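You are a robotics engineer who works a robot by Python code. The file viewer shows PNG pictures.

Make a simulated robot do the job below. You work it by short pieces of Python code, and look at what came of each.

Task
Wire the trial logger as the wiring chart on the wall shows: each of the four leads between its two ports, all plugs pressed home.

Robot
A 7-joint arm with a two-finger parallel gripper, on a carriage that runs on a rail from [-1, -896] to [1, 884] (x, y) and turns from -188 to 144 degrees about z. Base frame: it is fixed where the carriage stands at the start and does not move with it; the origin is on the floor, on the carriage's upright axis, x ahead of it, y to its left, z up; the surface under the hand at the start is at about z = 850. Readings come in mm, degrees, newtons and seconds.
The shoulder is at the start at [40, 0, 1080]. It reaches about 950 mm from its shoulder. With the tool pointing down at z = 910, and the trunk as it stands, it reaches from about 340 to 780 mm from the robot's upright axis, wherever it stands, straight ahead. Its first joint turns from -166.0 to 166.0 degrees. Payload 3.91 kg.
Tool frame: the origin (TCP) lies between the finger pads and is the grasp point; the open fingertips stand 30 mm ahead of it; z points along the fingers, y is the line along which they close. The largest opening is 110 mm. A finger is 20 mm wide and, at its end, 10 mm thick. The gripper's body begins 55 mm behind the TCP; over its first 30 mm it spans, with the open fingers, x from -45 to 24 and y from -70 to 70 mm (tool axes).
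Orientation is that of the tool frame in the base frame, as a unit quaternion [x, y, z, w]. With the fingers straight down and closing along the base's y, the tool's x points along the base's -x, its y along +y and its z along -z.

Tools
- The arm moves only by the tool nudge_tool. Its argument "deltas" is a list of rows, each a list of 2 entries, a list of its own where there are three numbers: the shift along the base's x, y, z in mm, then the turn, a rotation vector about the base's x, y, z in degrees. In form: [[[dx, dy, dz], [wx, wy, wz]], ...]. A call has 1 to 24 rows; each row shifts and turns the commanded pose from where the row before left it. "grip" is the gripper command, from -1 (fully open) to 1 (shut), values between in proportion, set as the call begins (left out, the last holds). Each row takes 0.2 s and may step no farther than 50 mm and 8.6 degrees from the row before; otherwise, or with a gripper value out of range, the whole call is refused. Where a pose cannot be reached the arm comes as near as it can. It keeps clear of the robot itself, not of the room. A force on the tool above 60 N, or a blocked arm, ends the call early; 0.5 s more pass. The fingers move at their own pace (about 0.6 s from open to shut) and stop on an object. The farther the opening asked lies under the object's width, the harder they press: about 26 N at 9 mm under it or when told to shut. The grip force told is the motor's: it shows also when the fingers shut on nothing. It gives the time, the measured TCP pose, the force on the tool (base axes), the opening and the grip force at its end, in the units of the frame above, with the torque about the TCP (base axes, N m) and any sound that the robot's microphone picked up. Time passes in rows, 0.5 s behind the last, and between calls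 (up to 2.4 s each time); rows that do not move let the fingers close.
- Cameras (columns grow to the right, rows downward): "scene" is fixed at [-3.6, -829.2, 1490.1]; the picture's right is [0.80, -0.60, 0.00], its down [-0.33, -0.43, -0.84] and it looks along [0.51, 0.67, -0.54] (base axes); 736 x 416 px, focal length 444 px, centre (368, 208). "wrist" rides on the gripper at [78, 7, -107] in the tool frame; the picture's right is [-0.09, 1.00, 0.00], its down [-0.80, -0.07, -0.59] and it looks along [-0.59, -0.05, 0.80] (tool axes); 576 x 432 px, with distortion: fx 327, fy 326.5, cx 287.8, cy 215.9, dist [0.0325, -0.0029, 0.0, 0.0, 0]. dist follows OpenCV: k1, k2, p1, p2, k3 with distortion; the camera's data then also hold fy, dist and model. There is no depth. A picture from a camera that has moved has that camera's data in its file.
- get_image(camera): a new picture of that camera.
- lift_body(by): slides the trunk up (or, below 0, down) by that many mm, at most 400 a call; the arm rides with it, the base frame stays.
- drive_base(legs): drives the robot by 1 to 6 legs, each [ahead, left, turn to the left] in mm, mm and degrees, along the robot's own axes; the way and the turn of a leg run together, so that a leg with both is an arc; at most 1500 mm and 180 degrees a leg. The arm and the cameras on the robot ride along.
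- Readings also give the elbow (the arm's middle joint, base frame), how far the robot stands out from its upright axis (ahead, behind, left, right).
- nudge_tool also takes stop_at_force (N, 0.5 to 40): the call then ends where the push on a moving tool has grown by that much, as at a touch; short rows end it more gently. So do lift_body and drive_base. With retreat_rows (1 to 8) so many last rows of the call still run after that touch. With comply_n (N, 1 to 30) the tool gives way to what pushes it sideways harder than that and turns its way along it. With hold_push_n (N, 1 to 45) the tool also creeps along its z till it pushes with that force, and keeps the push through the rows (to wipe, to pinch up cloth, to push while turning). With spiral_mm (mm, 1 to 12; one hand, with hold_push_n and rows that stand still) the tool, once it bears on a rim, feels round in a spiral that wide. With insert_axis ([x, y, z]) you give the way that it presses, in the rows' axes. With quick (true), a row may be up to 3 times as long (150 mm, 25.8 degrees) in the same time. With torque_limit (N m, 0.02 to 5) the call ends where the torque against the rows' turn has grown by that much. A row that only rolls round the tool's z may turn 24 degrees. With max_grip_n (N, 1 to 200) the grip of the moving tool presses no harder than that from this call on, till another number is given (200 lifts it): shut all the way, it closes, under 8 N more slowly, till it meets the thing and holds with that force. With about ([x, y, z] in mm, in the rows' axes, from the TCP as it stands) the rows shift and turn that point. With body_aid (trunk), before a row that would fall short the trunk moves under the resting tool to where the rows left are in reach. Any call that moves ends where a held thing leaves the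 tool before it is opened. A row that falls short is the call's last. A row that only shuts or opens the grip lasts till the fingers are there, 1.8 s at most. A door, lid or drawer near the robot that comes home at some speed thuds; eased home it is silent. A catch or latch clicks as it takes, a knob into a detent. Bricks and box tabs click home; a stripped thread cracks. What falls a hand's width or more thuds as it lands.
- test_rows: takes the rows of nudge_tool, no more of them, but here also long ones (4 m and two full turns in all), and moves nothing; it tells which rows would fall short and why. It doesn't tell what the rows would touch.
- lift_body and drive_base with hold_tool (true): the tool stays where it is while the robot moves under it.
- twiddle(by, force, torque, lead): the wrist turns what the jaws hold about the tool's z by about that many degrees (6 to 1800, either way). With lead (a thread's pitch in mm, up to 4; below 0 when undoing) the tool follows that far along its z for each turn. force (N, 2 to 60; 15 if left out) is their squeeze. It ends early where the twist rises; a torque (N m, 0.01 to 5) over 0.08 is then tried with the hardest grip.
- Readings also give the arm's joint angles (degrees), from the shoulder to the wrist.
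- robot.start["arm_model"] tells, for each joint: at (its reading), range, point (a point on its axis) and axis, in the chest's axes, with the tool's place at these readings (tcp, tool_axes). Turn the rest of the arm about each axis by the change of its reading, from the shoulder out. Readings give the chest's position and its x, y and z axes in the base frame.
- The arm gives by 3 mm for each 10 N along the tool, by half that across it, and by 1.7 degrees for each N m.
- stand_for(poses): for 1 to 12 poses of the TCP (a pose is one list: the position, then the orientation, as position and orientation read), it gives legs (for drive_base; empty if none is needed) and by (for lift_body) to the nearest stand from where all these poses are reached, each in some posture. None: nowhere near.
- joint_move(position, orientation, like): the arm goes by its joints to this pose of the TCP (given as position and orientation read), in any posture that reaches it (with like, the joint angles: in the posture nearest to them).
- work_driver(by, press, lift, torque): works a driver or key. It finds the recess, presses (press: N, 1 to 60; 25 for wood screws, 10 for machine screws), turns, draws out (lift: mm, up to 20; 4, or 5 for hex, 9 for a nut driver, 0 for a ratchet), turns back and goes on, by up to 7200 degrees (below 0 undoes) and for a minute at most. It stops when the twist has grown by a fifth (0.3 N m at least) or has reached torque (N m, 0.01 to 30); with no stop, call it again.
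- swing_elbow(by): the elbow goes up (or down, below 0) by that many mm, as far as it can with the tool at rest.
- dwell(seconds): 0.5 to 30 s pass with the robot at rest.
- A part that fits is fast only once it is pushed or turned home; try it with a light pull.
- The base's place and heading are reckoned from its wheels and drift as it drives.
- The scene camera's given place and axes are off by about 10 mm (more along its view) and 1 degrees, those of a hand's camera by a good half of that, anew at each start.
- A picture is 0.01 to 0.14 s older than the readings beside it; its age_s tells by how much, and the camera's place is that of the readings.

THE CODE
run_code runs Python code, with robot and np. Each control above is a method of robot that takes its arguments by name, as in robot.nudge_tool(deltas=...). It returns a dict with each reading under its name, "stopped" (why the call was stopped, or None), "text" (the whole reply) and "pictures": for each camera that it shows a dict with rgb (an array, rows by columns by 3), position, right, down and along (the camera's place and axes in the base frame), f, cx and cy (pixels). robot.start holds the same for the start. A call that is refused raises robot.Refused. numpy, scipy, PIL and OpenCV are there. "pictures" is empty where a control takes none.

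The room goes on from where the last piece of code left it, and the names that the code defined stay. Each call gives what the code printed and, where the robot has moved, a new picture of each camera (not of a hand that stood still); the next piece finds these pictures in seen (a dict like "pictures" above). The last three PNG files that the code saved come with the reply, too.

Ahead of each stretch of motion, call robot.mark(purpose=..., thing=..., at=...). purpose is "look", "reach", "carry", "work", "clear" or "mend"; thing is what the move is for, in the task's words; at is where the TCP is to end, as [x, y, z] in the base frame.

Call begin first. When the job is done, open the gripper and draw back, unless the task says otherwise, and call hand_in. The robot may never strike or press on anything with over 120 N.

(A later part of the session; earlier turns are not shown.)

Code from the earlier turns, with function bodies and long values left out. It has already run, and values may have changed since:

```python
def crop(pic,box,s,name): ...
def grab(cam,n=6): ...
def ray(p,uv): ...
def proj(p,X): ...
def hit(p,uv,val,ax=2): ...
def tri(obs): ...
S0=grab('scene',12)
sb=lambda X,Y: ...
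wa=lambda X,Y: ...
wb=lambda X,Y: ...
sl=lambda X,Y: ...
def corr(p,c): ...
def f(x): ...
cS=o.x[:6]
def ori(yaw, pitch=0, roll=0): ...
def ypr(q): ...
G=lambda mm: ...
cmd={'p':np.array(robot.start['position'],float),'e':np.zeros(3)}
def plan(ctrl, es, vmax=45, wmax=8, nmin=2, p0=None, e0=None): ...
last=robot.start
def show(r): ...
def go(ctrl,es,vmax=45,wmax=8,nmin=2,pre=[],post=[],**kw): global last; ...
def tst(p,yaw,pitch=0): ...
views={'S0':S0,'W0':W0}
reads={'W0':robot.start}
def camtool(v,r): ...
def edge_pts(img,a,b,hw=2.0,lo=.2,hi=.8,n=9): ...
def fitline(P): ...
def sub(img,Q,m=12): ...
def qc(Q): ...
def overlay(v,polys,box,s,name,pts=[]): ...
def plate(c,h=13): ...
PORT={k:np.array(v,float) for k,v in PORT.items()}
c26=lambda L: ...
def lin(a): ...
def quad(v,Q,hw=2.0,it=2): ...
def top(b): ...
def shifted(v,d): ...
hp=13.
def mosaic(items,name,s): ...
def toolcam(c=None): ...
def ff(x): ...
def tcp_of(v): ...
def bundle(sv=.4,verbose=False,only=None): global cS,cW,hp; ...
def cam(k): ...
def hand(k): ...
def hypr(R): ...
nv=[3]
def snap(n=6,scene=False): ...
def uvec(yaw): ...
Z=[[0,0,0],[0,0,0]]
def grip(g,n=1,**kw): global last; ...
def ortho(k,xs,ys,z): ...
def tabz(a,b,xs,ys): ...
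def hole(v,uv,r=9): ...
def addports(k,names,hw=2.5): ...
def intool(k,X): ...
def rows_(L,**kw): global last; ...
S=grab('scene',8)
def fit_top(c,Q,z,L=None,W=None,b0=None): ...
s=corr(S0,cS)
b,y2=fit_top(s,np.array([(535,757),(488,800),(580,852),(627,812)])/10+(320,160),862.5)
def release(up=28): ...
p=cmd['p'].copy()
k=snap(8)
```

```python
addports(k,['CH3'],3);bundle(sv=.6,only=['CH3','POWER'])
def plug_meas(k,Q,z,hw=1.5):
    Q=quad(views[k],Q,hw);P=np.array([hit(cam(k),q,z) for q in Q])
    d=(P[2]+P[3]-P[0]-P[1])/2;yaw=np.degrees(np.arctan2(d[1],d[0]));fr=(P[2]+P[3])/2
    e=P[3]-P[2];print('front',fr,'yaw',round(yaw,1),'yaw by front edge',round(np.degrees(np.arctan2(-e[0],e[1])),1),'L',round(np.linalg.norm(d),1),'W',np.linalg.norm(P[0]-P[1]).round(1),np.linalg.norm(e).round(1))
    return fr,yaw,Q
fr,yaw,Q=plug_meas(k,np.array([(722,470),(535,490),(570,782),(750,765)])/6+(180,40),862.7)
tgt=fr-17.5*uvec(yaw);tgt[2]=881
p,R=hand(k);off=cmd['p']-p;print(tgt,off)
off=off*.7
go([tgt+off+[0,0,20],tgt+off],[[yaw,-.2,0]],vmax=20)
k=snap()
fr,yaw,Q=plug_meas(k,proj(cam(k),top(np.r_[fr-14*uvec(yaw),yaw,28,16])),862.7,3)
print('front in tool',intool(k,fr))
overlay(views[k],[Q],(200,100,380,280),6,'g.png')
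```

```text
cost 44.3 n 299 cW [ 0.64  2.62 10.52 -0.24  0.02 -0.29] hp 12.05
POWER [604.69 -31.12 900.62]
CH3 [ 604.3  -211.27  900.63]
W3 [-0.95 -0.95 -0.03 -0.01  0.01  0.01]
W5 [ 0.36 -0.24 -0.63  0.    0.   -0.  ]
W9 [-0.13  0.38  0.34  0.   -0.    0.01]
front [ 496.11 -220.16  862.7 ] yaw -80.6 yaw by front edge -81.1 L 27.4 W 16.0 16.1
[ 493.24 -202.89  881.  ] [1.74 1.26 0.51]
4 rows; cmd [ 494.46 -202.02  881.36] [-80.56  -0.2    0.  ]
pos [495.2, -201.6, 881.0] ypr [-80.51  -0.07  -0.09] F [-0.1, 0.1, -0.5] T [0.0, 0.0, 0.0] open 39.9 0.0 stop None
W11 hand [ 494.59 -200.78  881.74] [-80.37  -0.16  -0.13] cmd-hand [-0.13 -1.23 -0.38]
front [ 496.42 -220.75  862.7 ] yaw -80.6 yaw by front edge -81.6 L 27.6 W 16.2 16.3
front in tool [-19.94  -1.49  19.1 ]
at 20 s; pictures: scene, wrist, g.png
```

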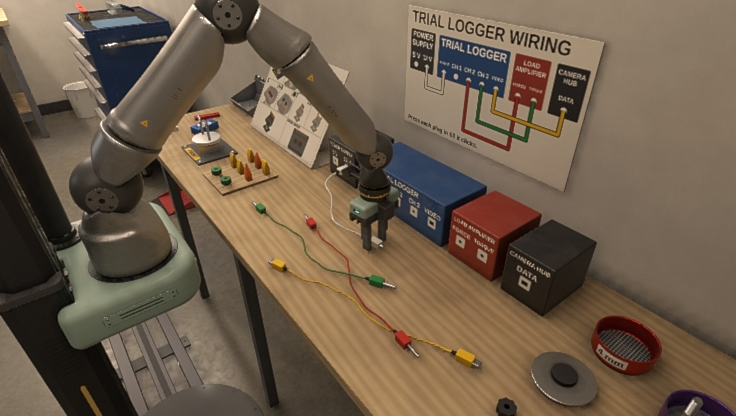

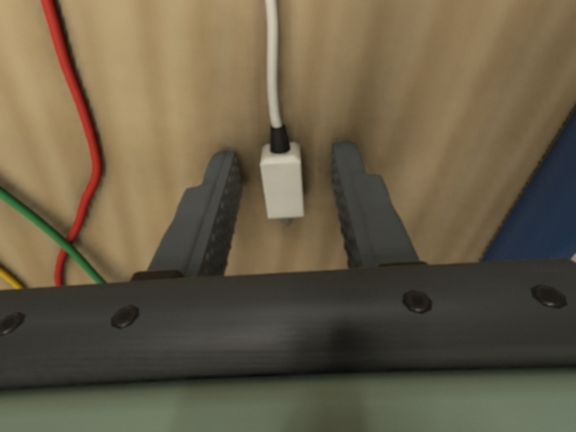

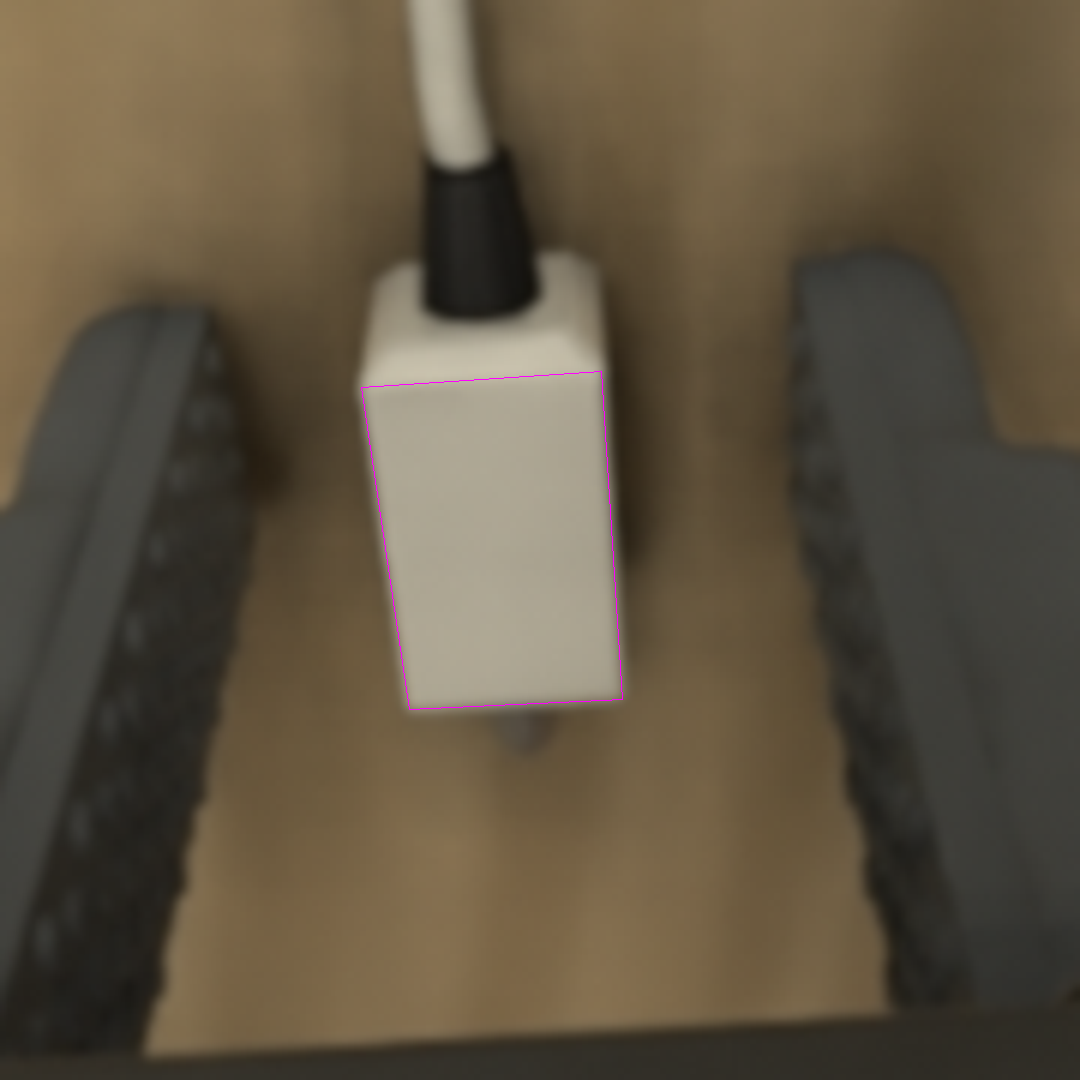

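```python
grip(1)
robot.mark(purpose='carry',thing='white lead, right plug to POWER',at=[567,-31,927])
off=np.array([0,-1,0.])
tgt=np.array([567,PORT['POWER'][1],927.2]);p=cmd['p'].copy()
go([p+[0,10,60],(540,-110,945),(535,-35,930),tgt+off],[-80,-40,-.2],post=[Z])
k=snap(8,True)
def align(k,port,plates,zax,front):
    addports(k,plates,3);bundle(sv=.6,only=[port])
    H=intool(k,PORT[port]);print('port in tool',H)
    t=toolcam()
    overlay(views[k],[proj(cam(k),plate(PORT[port],hp))],(230,100,350,270),7,'g.png',[proj(t,[-front,0,zax-8])]+[proj(t,[x,0,zax]) for x in(22,-front-10,H[0])])
    return H
H=align(k,'POWER',['CH1'],26.8,19.5)
```

```text
pos [495.2, -201.5, 880.7] ypr [-80.51  -0.07  -0.09] F [0.1, 0.0, -0.5] T [0.02, 0.01, 0.01] open 14.8 26.3 stop None
13 rows; cmd [567.   -32.12 927.2 ] [-0.2  0.   0. ]
pos [567.3, -31.7, 927.5] ypr [-0.57  0.    0.  ] F [0.1, 0.5, -0.6] T [0.03, 0.03, 0.0] open 14.8 26.0 stop None
W12 hand [566.82 -31.68 926.14] [-0.54  0.06 -0.14] cmd-hand [ 0.18 -0.44  1.06]
cost 45.5 n 315 cW [ 0.66  2.62 10.54 -0.24  0.01 -0.29] hp 12.05
POWER [604.69 -31.17 900.53]
W3 [-0.97 -0.98 -0.04 -0.01  0.01  0.01]
W5 [ 0.33 -0.26 -0.69  0.    0.   -0.  ]
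W9 [-0.15  0.36  0.29  0.   -0.    0.01]
port in tool [-37.72   0.78  25.8 ]
at 24 s; pictures: scene, wrist, g.png
```

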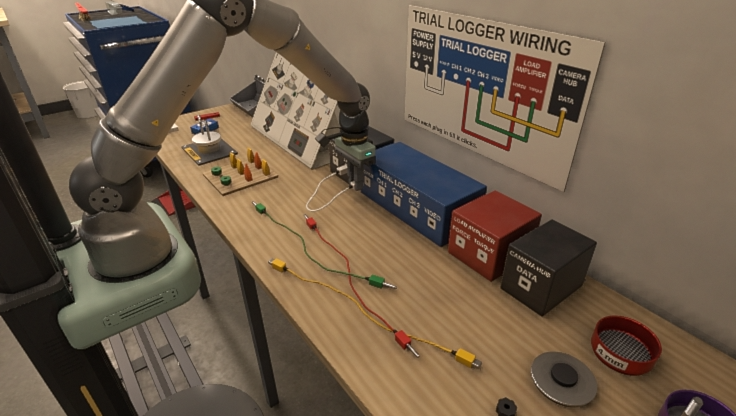

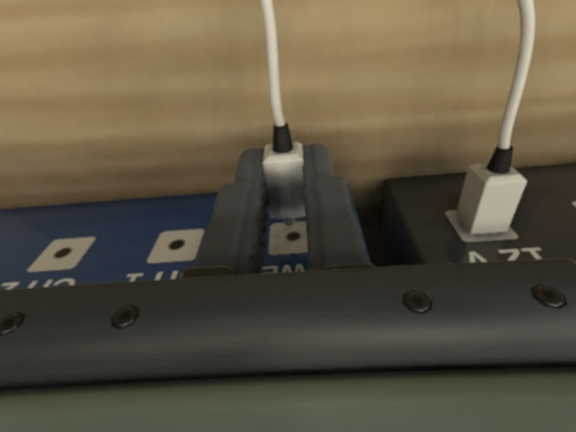

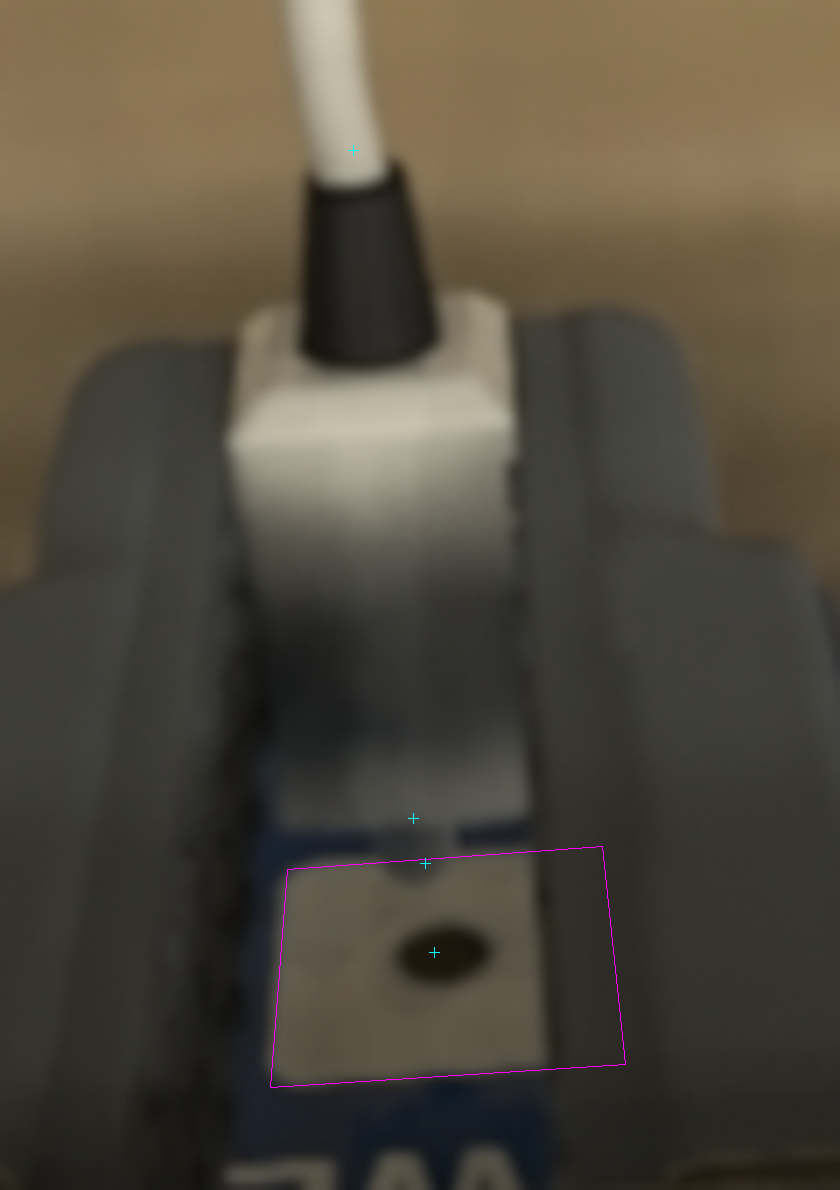

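```python
def insert(dy,dz,depth,lead=4,step=3,guard=10):
    n=int(np.ceil((depth-lead)/step))
    return rows_([[lead,dy,dz]]+[[(depth-lead)/n,0,0]]*n,stop_at_force=guard)
def press(F=22,n=6): return rows_([[0,0,0]]*n,hold_push_n=F,insert_axis=[1,0,0])
robot.mark(purpose='work',thing='white lead, right plug into POWER',at=[586,-31,927])
r=insert(1.3,.2,15.5,lead=3)
if r['position'][0]>579.5:
    r=press()
k=snap()
crop(views[k],(200,100,380,280),6,'g.png')
```

```text
pos [579.4, -31.6, 926.3] ypr [-0.58  0.91 -0.35] F [0.9, -2.6, -5.1] T [-0.03, 0.1, -0.05] open 14.7 26.2 stop stopped in row 6: the force on the tool changed by as much as was asked; the commanded pose now lies on the row's line, as far along as the tool got
["stopped in row 6: the force on the tool changed by as much as was asked; the commanded pose now lies on the row's line, as far along as the tool got"]
W13 hand [579.46 -30.2  925.79] [-0.39  0.85 -0.2 ] cmd-hand [ 3.04 -0.62  1.61]
at 26 s; pictures: scene, wrist, g.png
```

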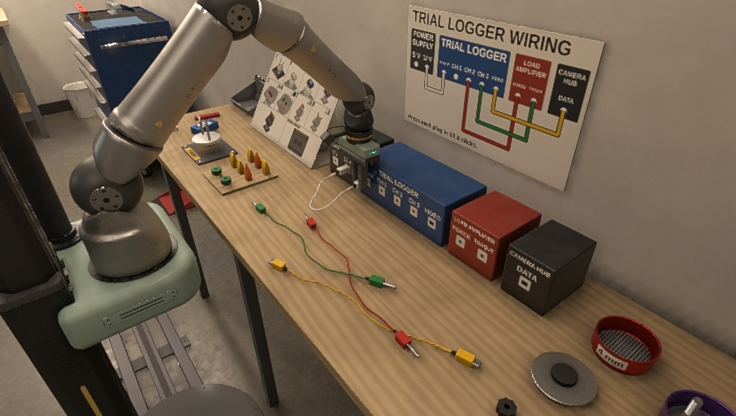

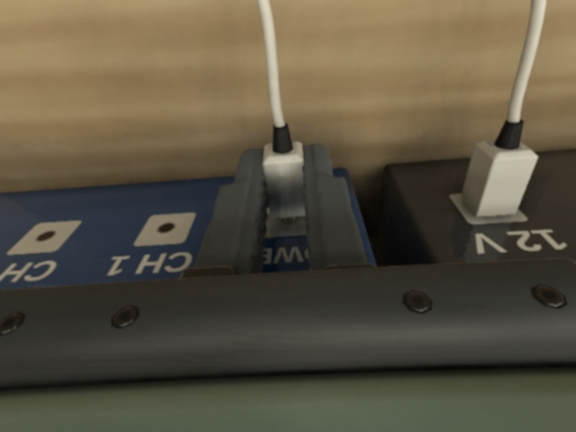

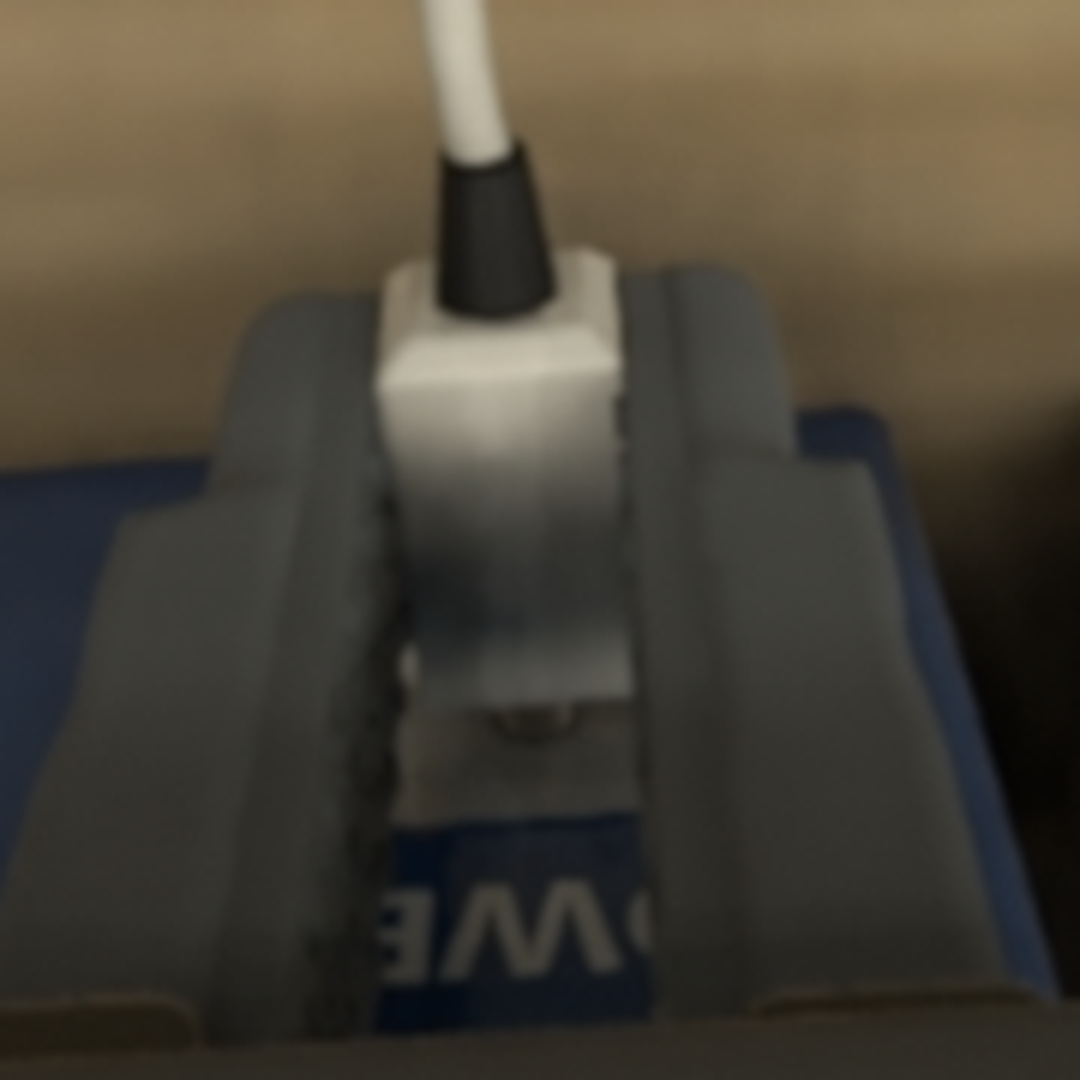

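```python
cmd['p']=np.array([579.4,cmd['p'][1],cmd['p'][2]])
rows_([[0,-.6,-1.2]]+[[0,0,0]]*7,hold_push_n=22,insert_axis=[1,0,0])
k=snap()
crop(views[k],(200,100,380,280),6,'g.png')
```

```text
pos [587.5, -30.0, 925.2] ypr [-0.46  1.26 -0.12] F [-22.9, -1.6, 0.4] T [-0.06, 0.39, -0.02] open 14.7 25.6 stop None
['mean force: [-15.03, -1.97, -0.27]', 'heard: snap']
W14 hand [586.91 -30.83 925.5 ] [-0.31  1.14 -0.17] cmd-hand [-7.51 -0.59  0.7 ]
at 27 s; pictures: scene, wrist, g.png
```

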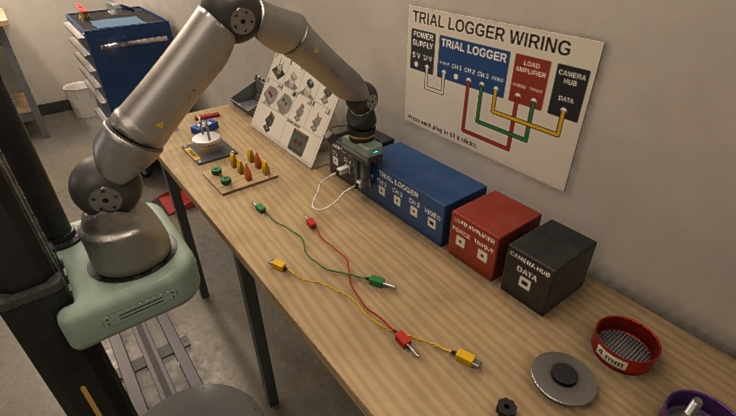

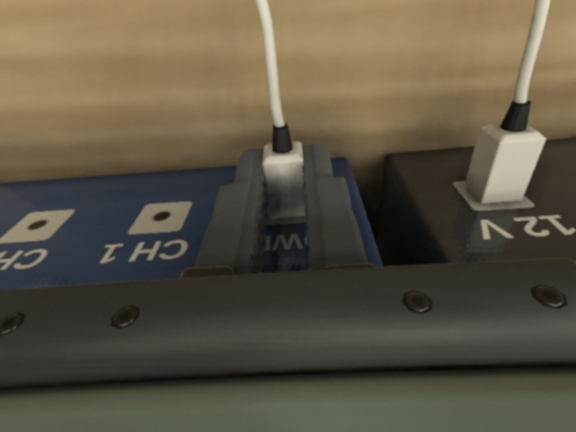

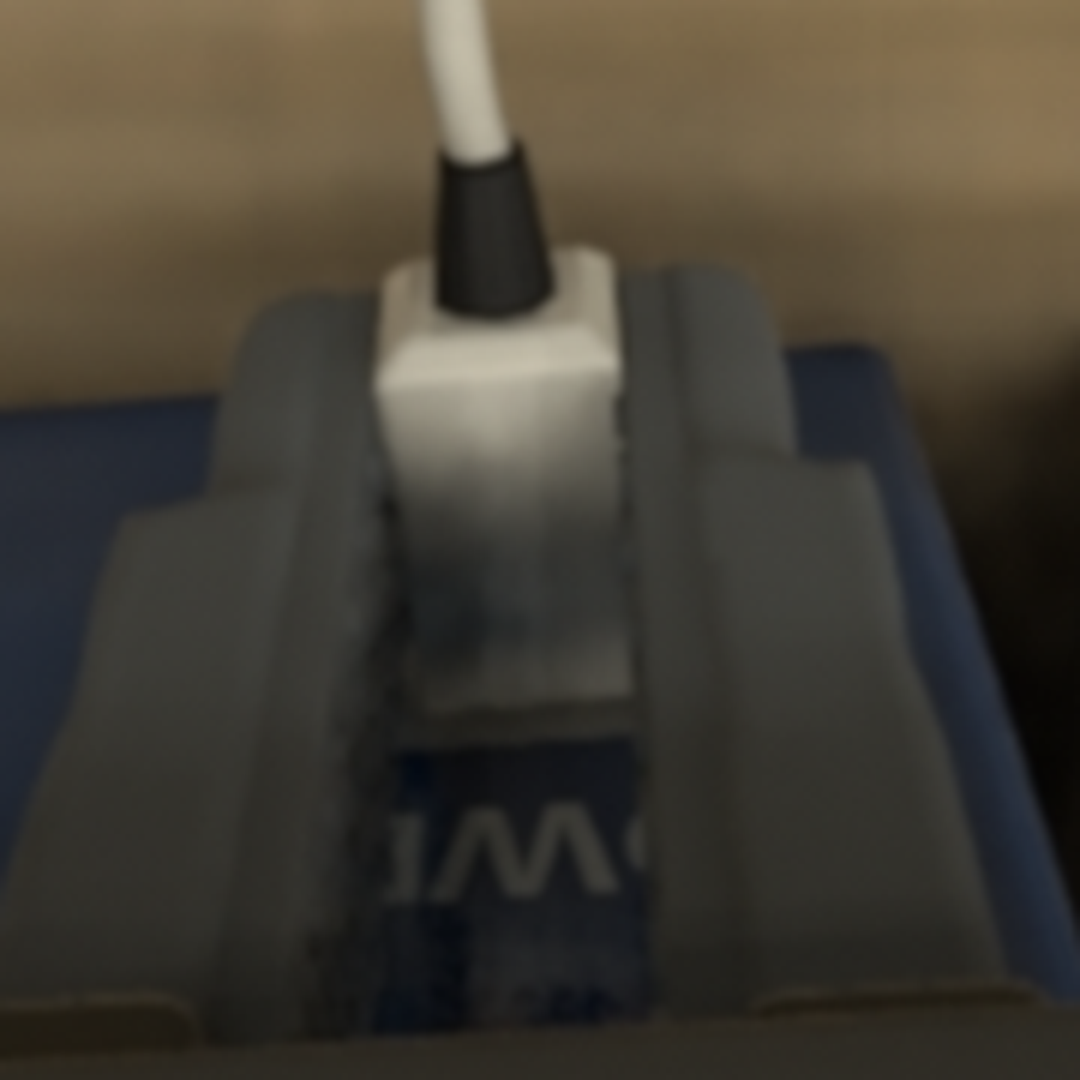

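```python
def pull(r):
    d=-r['wrist_force'][0]*9.1/21.7+1.2
    x=r['position'][0]
    q=rows_([[-d/3,0,0]]*3+[[0,0,0]]*3)
    cmd['p'][0]=q['position'][0]-1.7
    print('moved back',round(x-q['position'][0],1));return q
pull(last)
S=grab('scene',8);s=corr(S0,cS)
mosaic([(S,(245,193,275,223)),(S,(364,266,400,296))],'a.png',22)
crop(S,(290,160,390,250),10,'s.png')
```

```text
pos [586.5, -31.0, 924.8] ypr [-0.57 -0.23 -0.11] F [4.2, -3.8, -4.9] T [-0.06, -0.04, -0.06] open 14.7 25.8 stop None
['mean force: [4.33, -3.0, -4.38]']
moved back 1.0
at 29 s; pictures: scene, wrist, a.png, s.png
```

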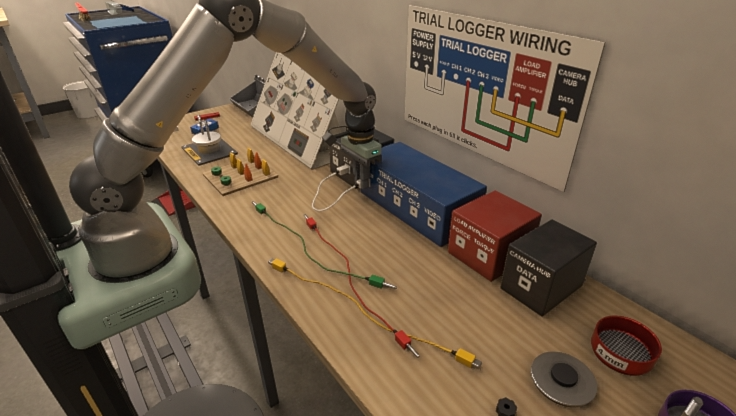

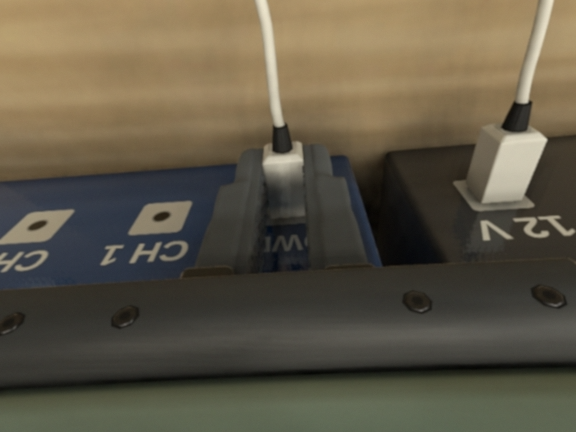

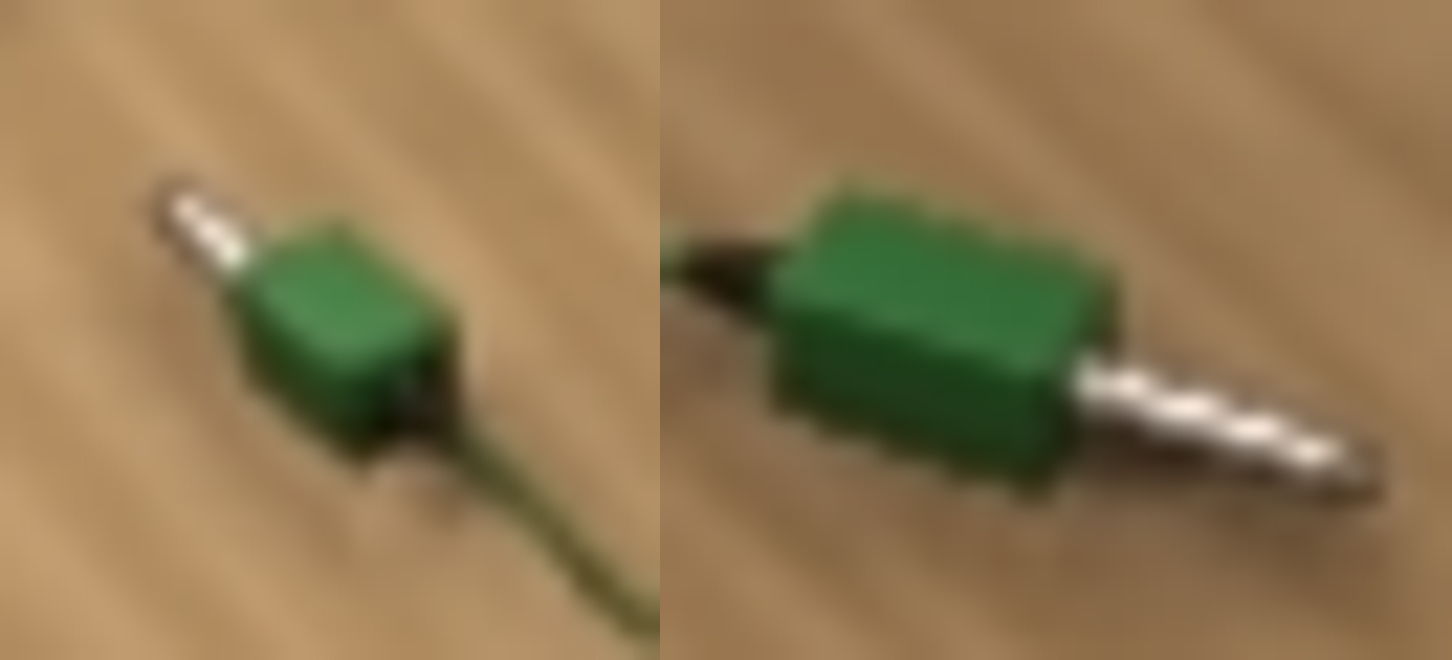

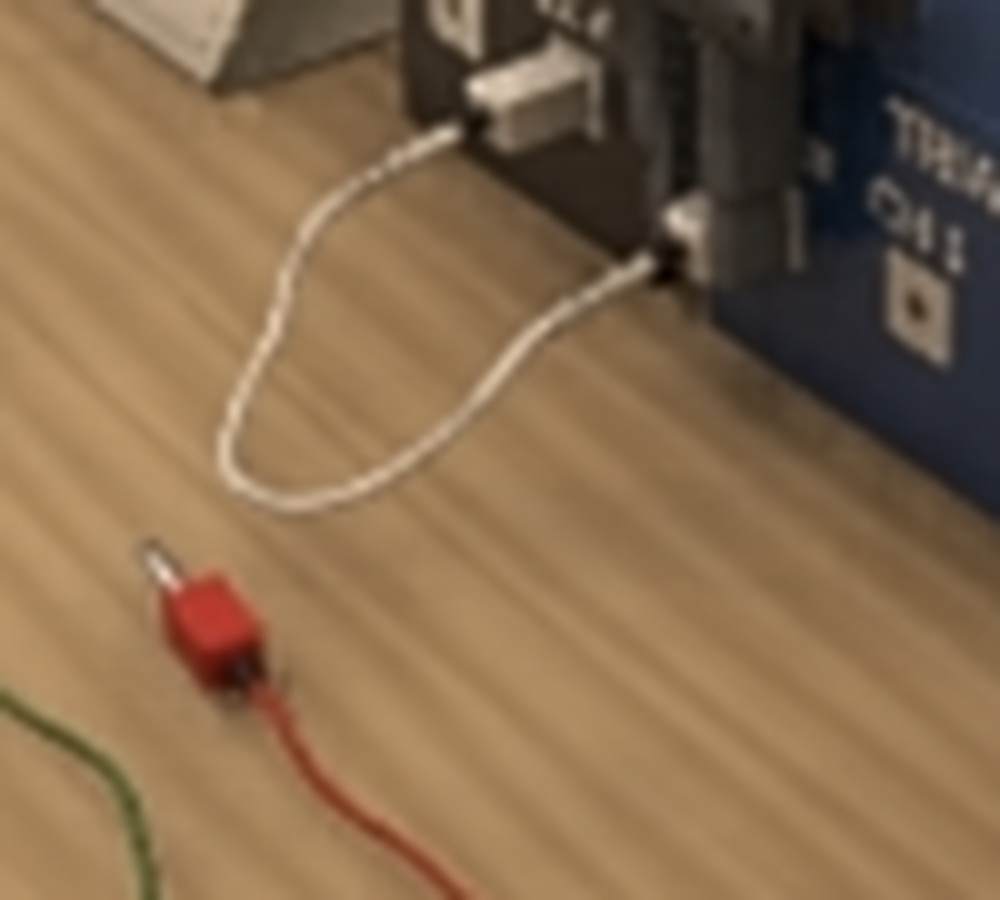

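```python
c10=lambda L,o=(290,160):np.array(L)/10+o
b,y2=fit_top(s,c10([(263,630),(213,657),(163,597),(216,572)])[[1,0,3,2]],864.5);print(b,y2)
tipr=hit(s,c10((147,545)),856);cone=hit(s,c10((258,688)),856);print(tipr,cone,np.degrees(np.arctan2(*(tipr-cone)[[1,0]])))
print('white loop',[hit(s,c10(q),849) for q in[(225,460),(290,510),(380,475)]])
yaw=np.degrees(np.arctan2(*(tipr-cone)[[1,0]]))
release()
robot.mark(purpose='reach',thing='red lead, left plug',at=[round(b[0]),round(b[1]),881])
p=cmd['p'].copy();h=b[:3]-3*uvec(yaw)
go([p+[-3,0,60],(500,-50,985),(h[0],h[1],970),(h[0],h[1],925)],[0,45,yaw,yaw])
k=snap(8)
overlay(views[k],[proj(cam(k),top(np.r_[b[:3],yaw,30,18]))],(180,40,380,220),6,'g.png')
```

```text
[417.17 -50.72 864.5   82.45  28.97  15.74] 95.99523319808382
[425.56  -3.71 856.  ] [415.06 -73.27 856.  ] 81.42088152215939
white loop [array([466.96,  27.17, 849.  ]), array([467.73,  -3.47, 849.  ]), array([495.05,  -4.1 , 849.  ])]
pos [585.2, -29.6, 926.0] ypr [-0.23 -0.11  0.  ] F [-0.5, -0.4, 0.3] T [0.02, -0.04, -0.02] open 40.1 0.1 stop None
12 rows; cmd [416.73 -53.69 925.  ] [81.42  0.    0.  ]
pos [416.8, -53.0, 926.0] ypr [81.24 -0.34 -0.14] F [-0.8, 0.1, 0.2] T [-0.02, -0.02, -0.01] open 40.1 0.0 stop None
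W15 hand [415.43 -51.24 924.3 ] [81.32 -0.19 -0.3 ] cmd-hand [ 1.29 -2.45  0.7 ]
at 32 s; pictures: scene, wrist, g.png
```

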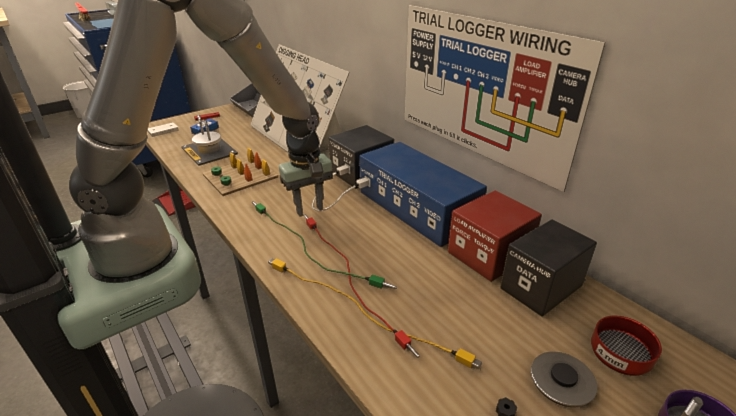

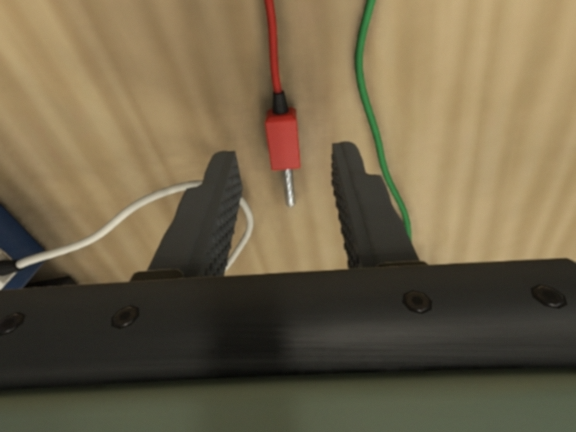

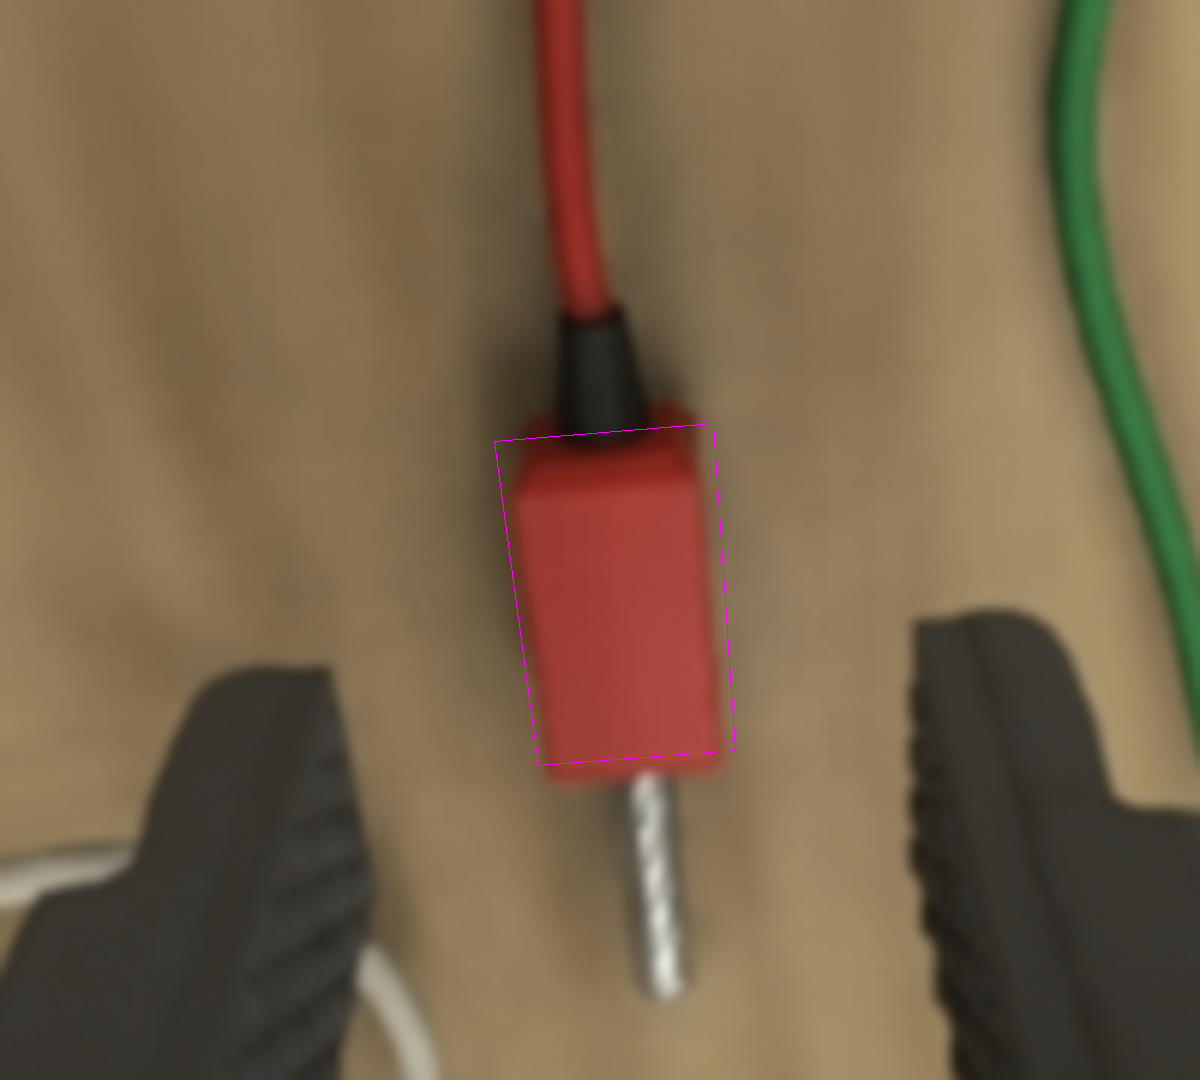

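```python
def avgpose(k):
    p,R=tcp_of(views[k]);views[k]=dict(views[k]);views[k]['position']=views[k]['position']+.5*(np.array(reads[k]['position'])-p)
avgpose(k)
def snap(n=6,scene=False):
    k='W%d'%nv[0];nv[0]+=1;views[k]=grab('wrist',n);reads[k]=last;avgpose(k)
    if scene: views['S'+k[1:]]=grab('scene',n)
    p,R=hand(k);print(k,'hand',p,hypr(R),'cmd-hand',cmd['p']-p);return k
ZT=863.3
fr,yaw,Q=plug_meas(k,np.array([(697,480),(517,492),(550,784),(722,768)])/6+(180,40),ZT)
print('tip',hit(cam(k),(180+667/6,40+990/6),855.7))
def descend(fr,yaw,front=18,z=881,zt=None,L=28,W=16):
    zt=zt or ZT
    tgt=fr-front*uvec(yaw);tgt[2]=z
    p,R=hand('W%d'%(nv[0]-1));off=.5*(cmd['p']-p);print('target',tgt,off)
    go([tgt+off+[0,0,20],tgt+off],[[yaw,0,0]],vmax=20)
    k=snap()
    fr,yaw,Q=plug_meas(k,proj(cam(k),top(np.r_[fr-L/2*uvec(yaw),yaw,L,W])),zt,3)
    print('front in tool',intool(k,fr))
    overlay(views[k],[Q],(200,100,380,280),6,'g.png');return k,fr,yaw
k,fr,yaw=descend(fr,yaw)
```

```text
front [420.86 -33.78 863.3 ] yaw 82.1 yaw by front edge 83.9 L 27.6 W 15.2 14.4
tip [424.86  -4.41 855.7 ]
target [418.38 -51.6  881.  ] [ 0.3  -0.78 -0.07]
4 rows; cmd [418.68 -52.39 880.93] [82.09  0.    0.  ]
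pos [417.2, -51.2, 881.2] ypr [81.97 -0.01 -0.16] F [0.3, 0.4, -0.1] T [0.0, 0.0, -0.04] open 40.1 0.1 stop None
W16 hand [416.48 -50.95 881.29] [82.1  -0.05 -0.14] cmd-hand [ 2.2  -1.44 -0.37]
front [420.45 -33.21 863.3 ] yaw 83.3 yaw by front edge 80.5 L 27.5 W 14.9 15.5
front in tool [-18.1   -1.44  18.02]
at 33 s; pictures: scene, wrist, g.png
```

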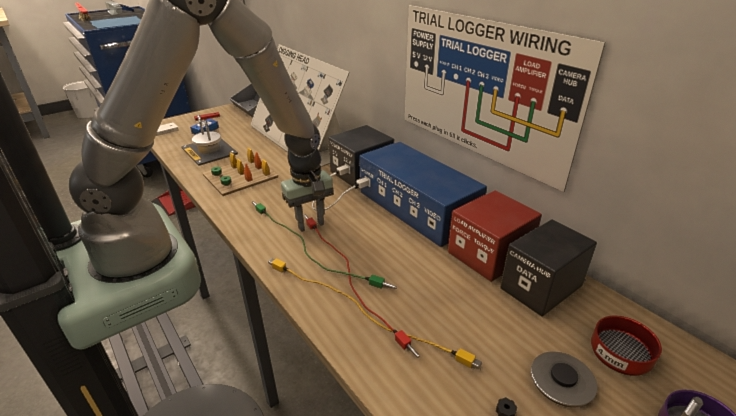

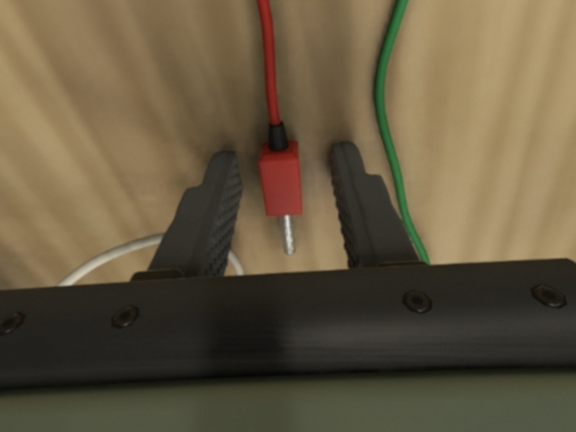

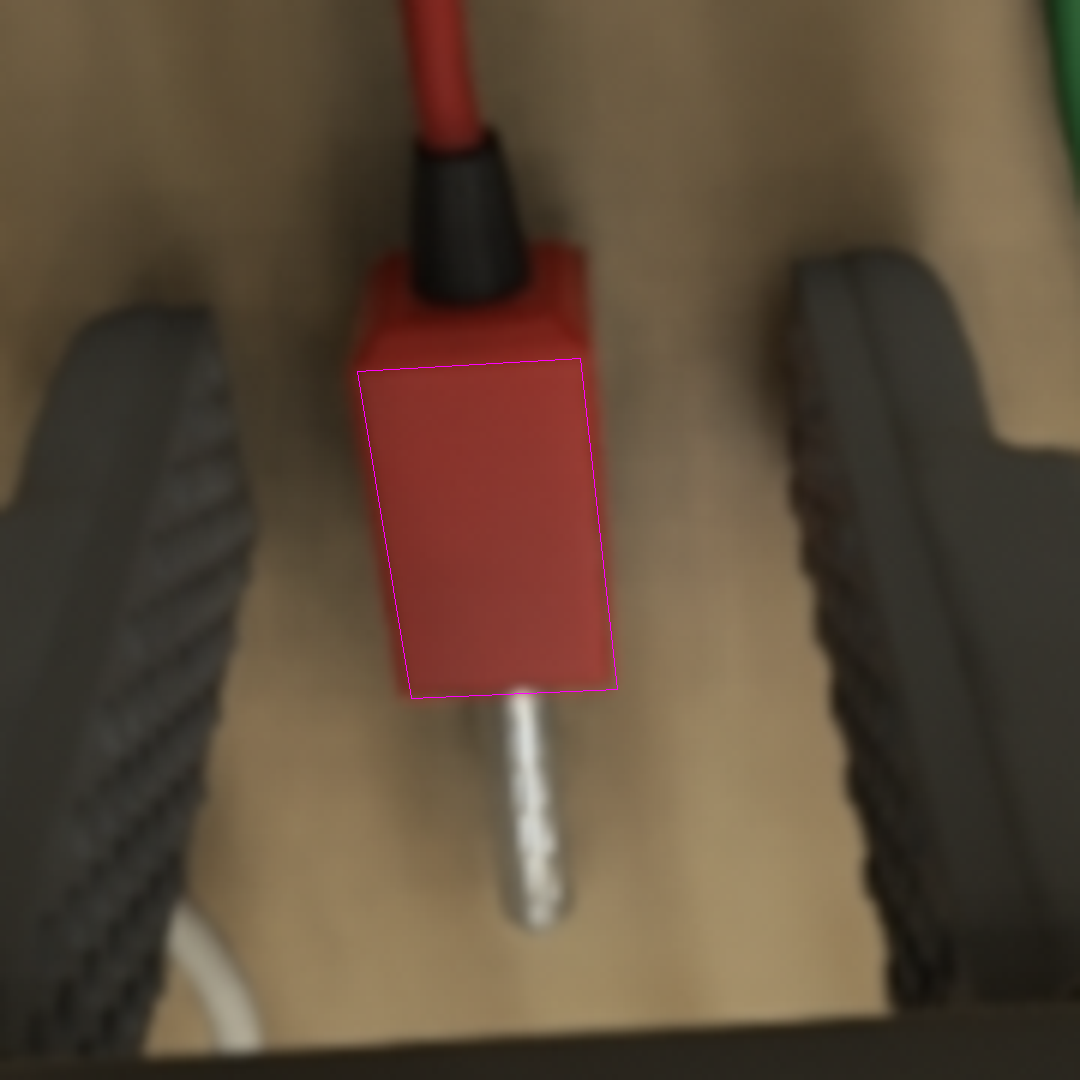

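```python
grip(1)
kg=snap();zg=.5*(hand(kg)[0][2]+hand(k)[0][2]);print('grasp z',zg)
robot.mark(purpose='carry',thing='red lead, left plug to CH 2',at=[550,-151,926])
tgt=np.array([550,PORT['CH2'][1],zg+44.5]);p=cmd['p'].copy();off=np.array([0,-.7,.3])
go([p+[0,0,65],(470,-150,945),tgt+off],[80,20,-.2],post=[Z])
k=snap(8,True)
t=toolcam()
overlay(views[k],[proj(cam(k),plate(PORT[n],hp)) for n in('CH1','CH2','CH3')],(150,110,440,290),5,'g.png',[proj(t,[x,0,zg-856]) for x in(22,-48,-54)]+[proj(cam(k),PORT[n]) for n in('CH1','CH2','CH3')])
print(intool(k,PORT['CH2']))
```

```text
pos [417.3, -51.2, 881.1] ypr [81.97 -0.01 -0.16] F [0.9, 0.1, 0.4] T [0.04, -0.01, -0.03] open 15.1 25.5 stop None
W17 hand [416.52 -50.91 881.18] [82.1  -0.04 -0.13] cmd-hand [ 2.16 -1.48 -0.26]
grasp z 881.2393801843093
13 rows; cmd [ 550.   -151.99  926.04] [-0.2  0.   0. ]
pos [550.2, -150.9, 926.0] ypr [-0.23 -0.11  0.11] F [0.2, -0.4, 0.2] T [0.0, 0.03, 0.02] open 15.1 26.2 stop None
W18 hand [ 549.5  -150.08  925.68] [-0.2   0.04 -0.05] cmd-hand [ 0.5  -1.91  0.36]
[-54.93  -0.99  25.13]
at 36 s; pictures: scene, wrist, g.png
```

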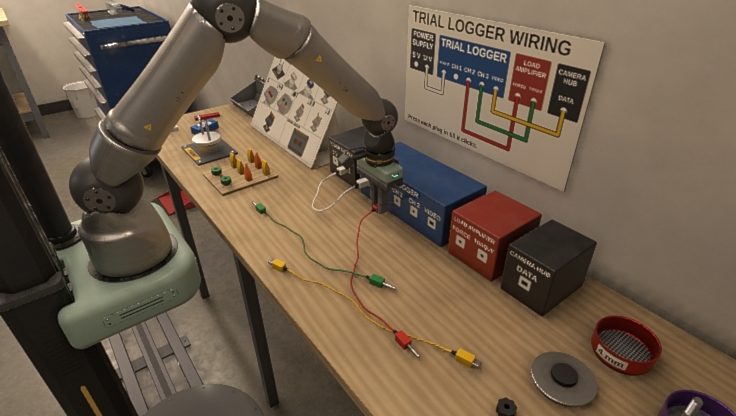

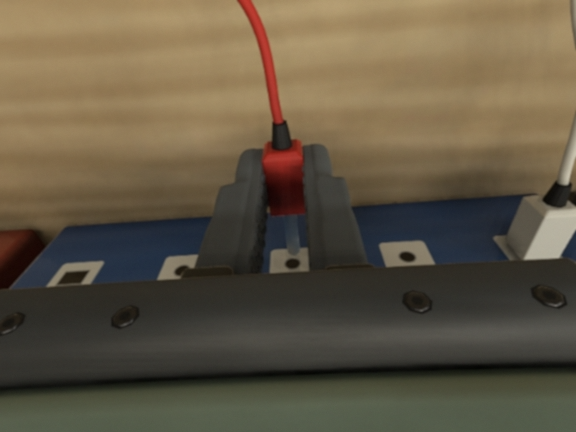

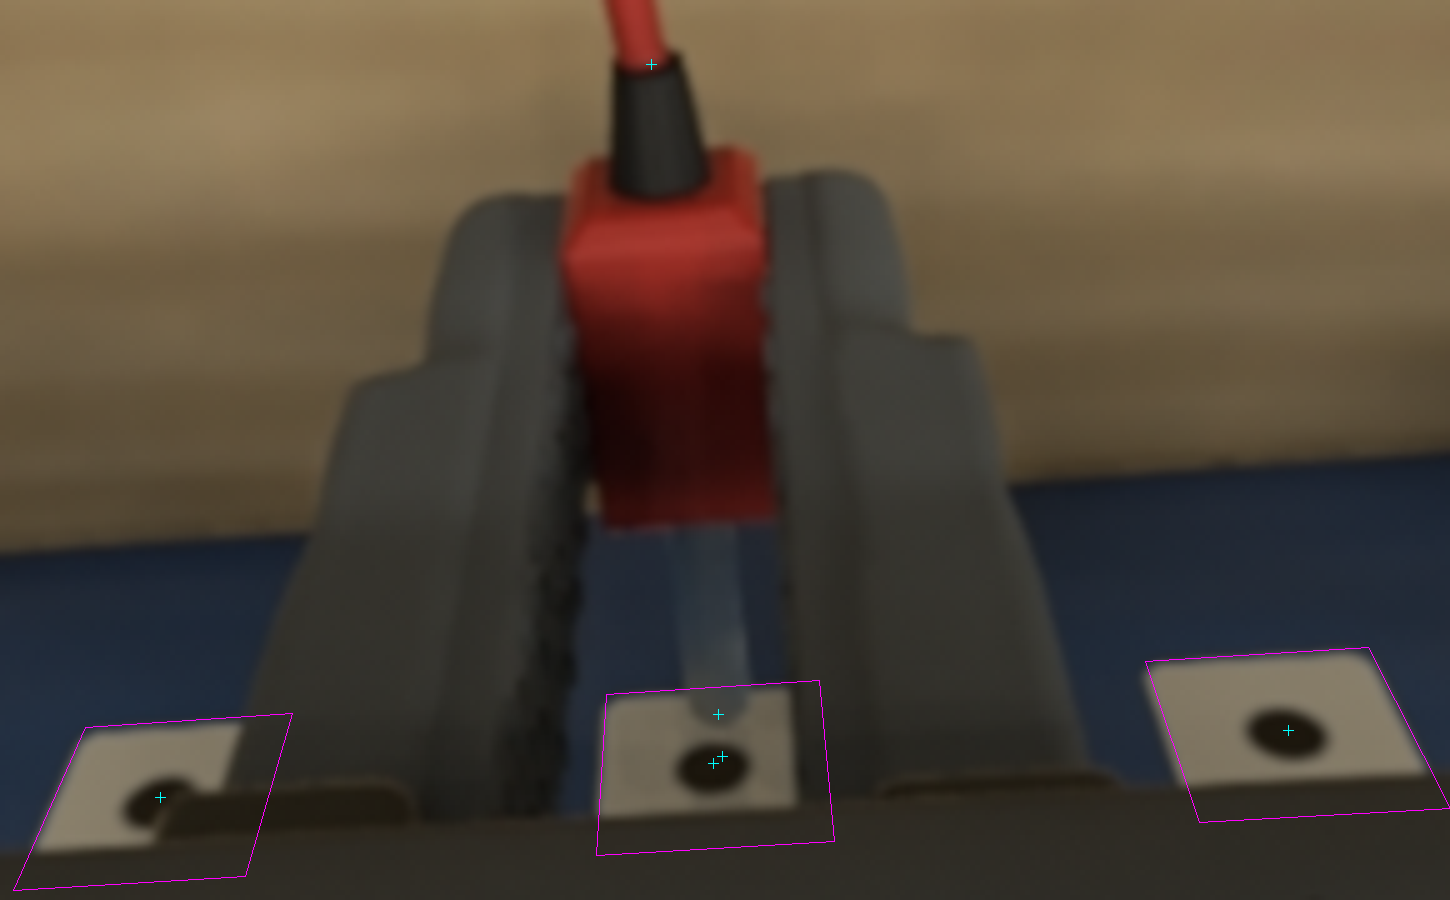

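```python
robot.mark(purpose='work',thing='red lead, left plug into CH 2',at=[587,-151,926])
r=rows_([[2.5,-1.2,.1],[2.5,0,0],[2.5,0,0],[3,0,0]]+[[4,0,0]]*5+[[3,0,0]],stop_at_force=10)
if r['position'][0]>578 and abs(r['wrist_force'][1])<4 and abs(r['wrist_force'][2])<4:
    r=press(n=7)
k=snap()
crop(views[k],(200,100,380,280),6,'g.png')
```

```text
pos [578.1, -151.6, 925.3] ypr [-0.    0.23 -0.23] F [3.3, 0.6, -1.7] T [0.02, -0.03, 0.05] open 15.1 25.9 stop stopped in row 10: the force on the tool changed by as much as was asked; the commanded pose now lies on the row's line, as far along as the tool got
["stopped in row 10: the force on the tool changed by as much as was asked; the commanded pose now lies on the row's line, as far along as the tool got"]
pos [585.9, -151.8, 924.3] ypr [-0.22  1.03  0.57] F [-19.6, 5.8, 1.0] T [0.1, 0.3, 0.09] open 15.1 25.1 stop None
['mean force: [-11.16, 4.16, -0.94]', 'heard: snap']
W19 hand [ 587.22 -151.76  924.97] [-0.04  1.04  0.55] cmd-hand [-3.72 -1.43  1.17]
at 41 s; pictures: scene, wrist, g.png
```

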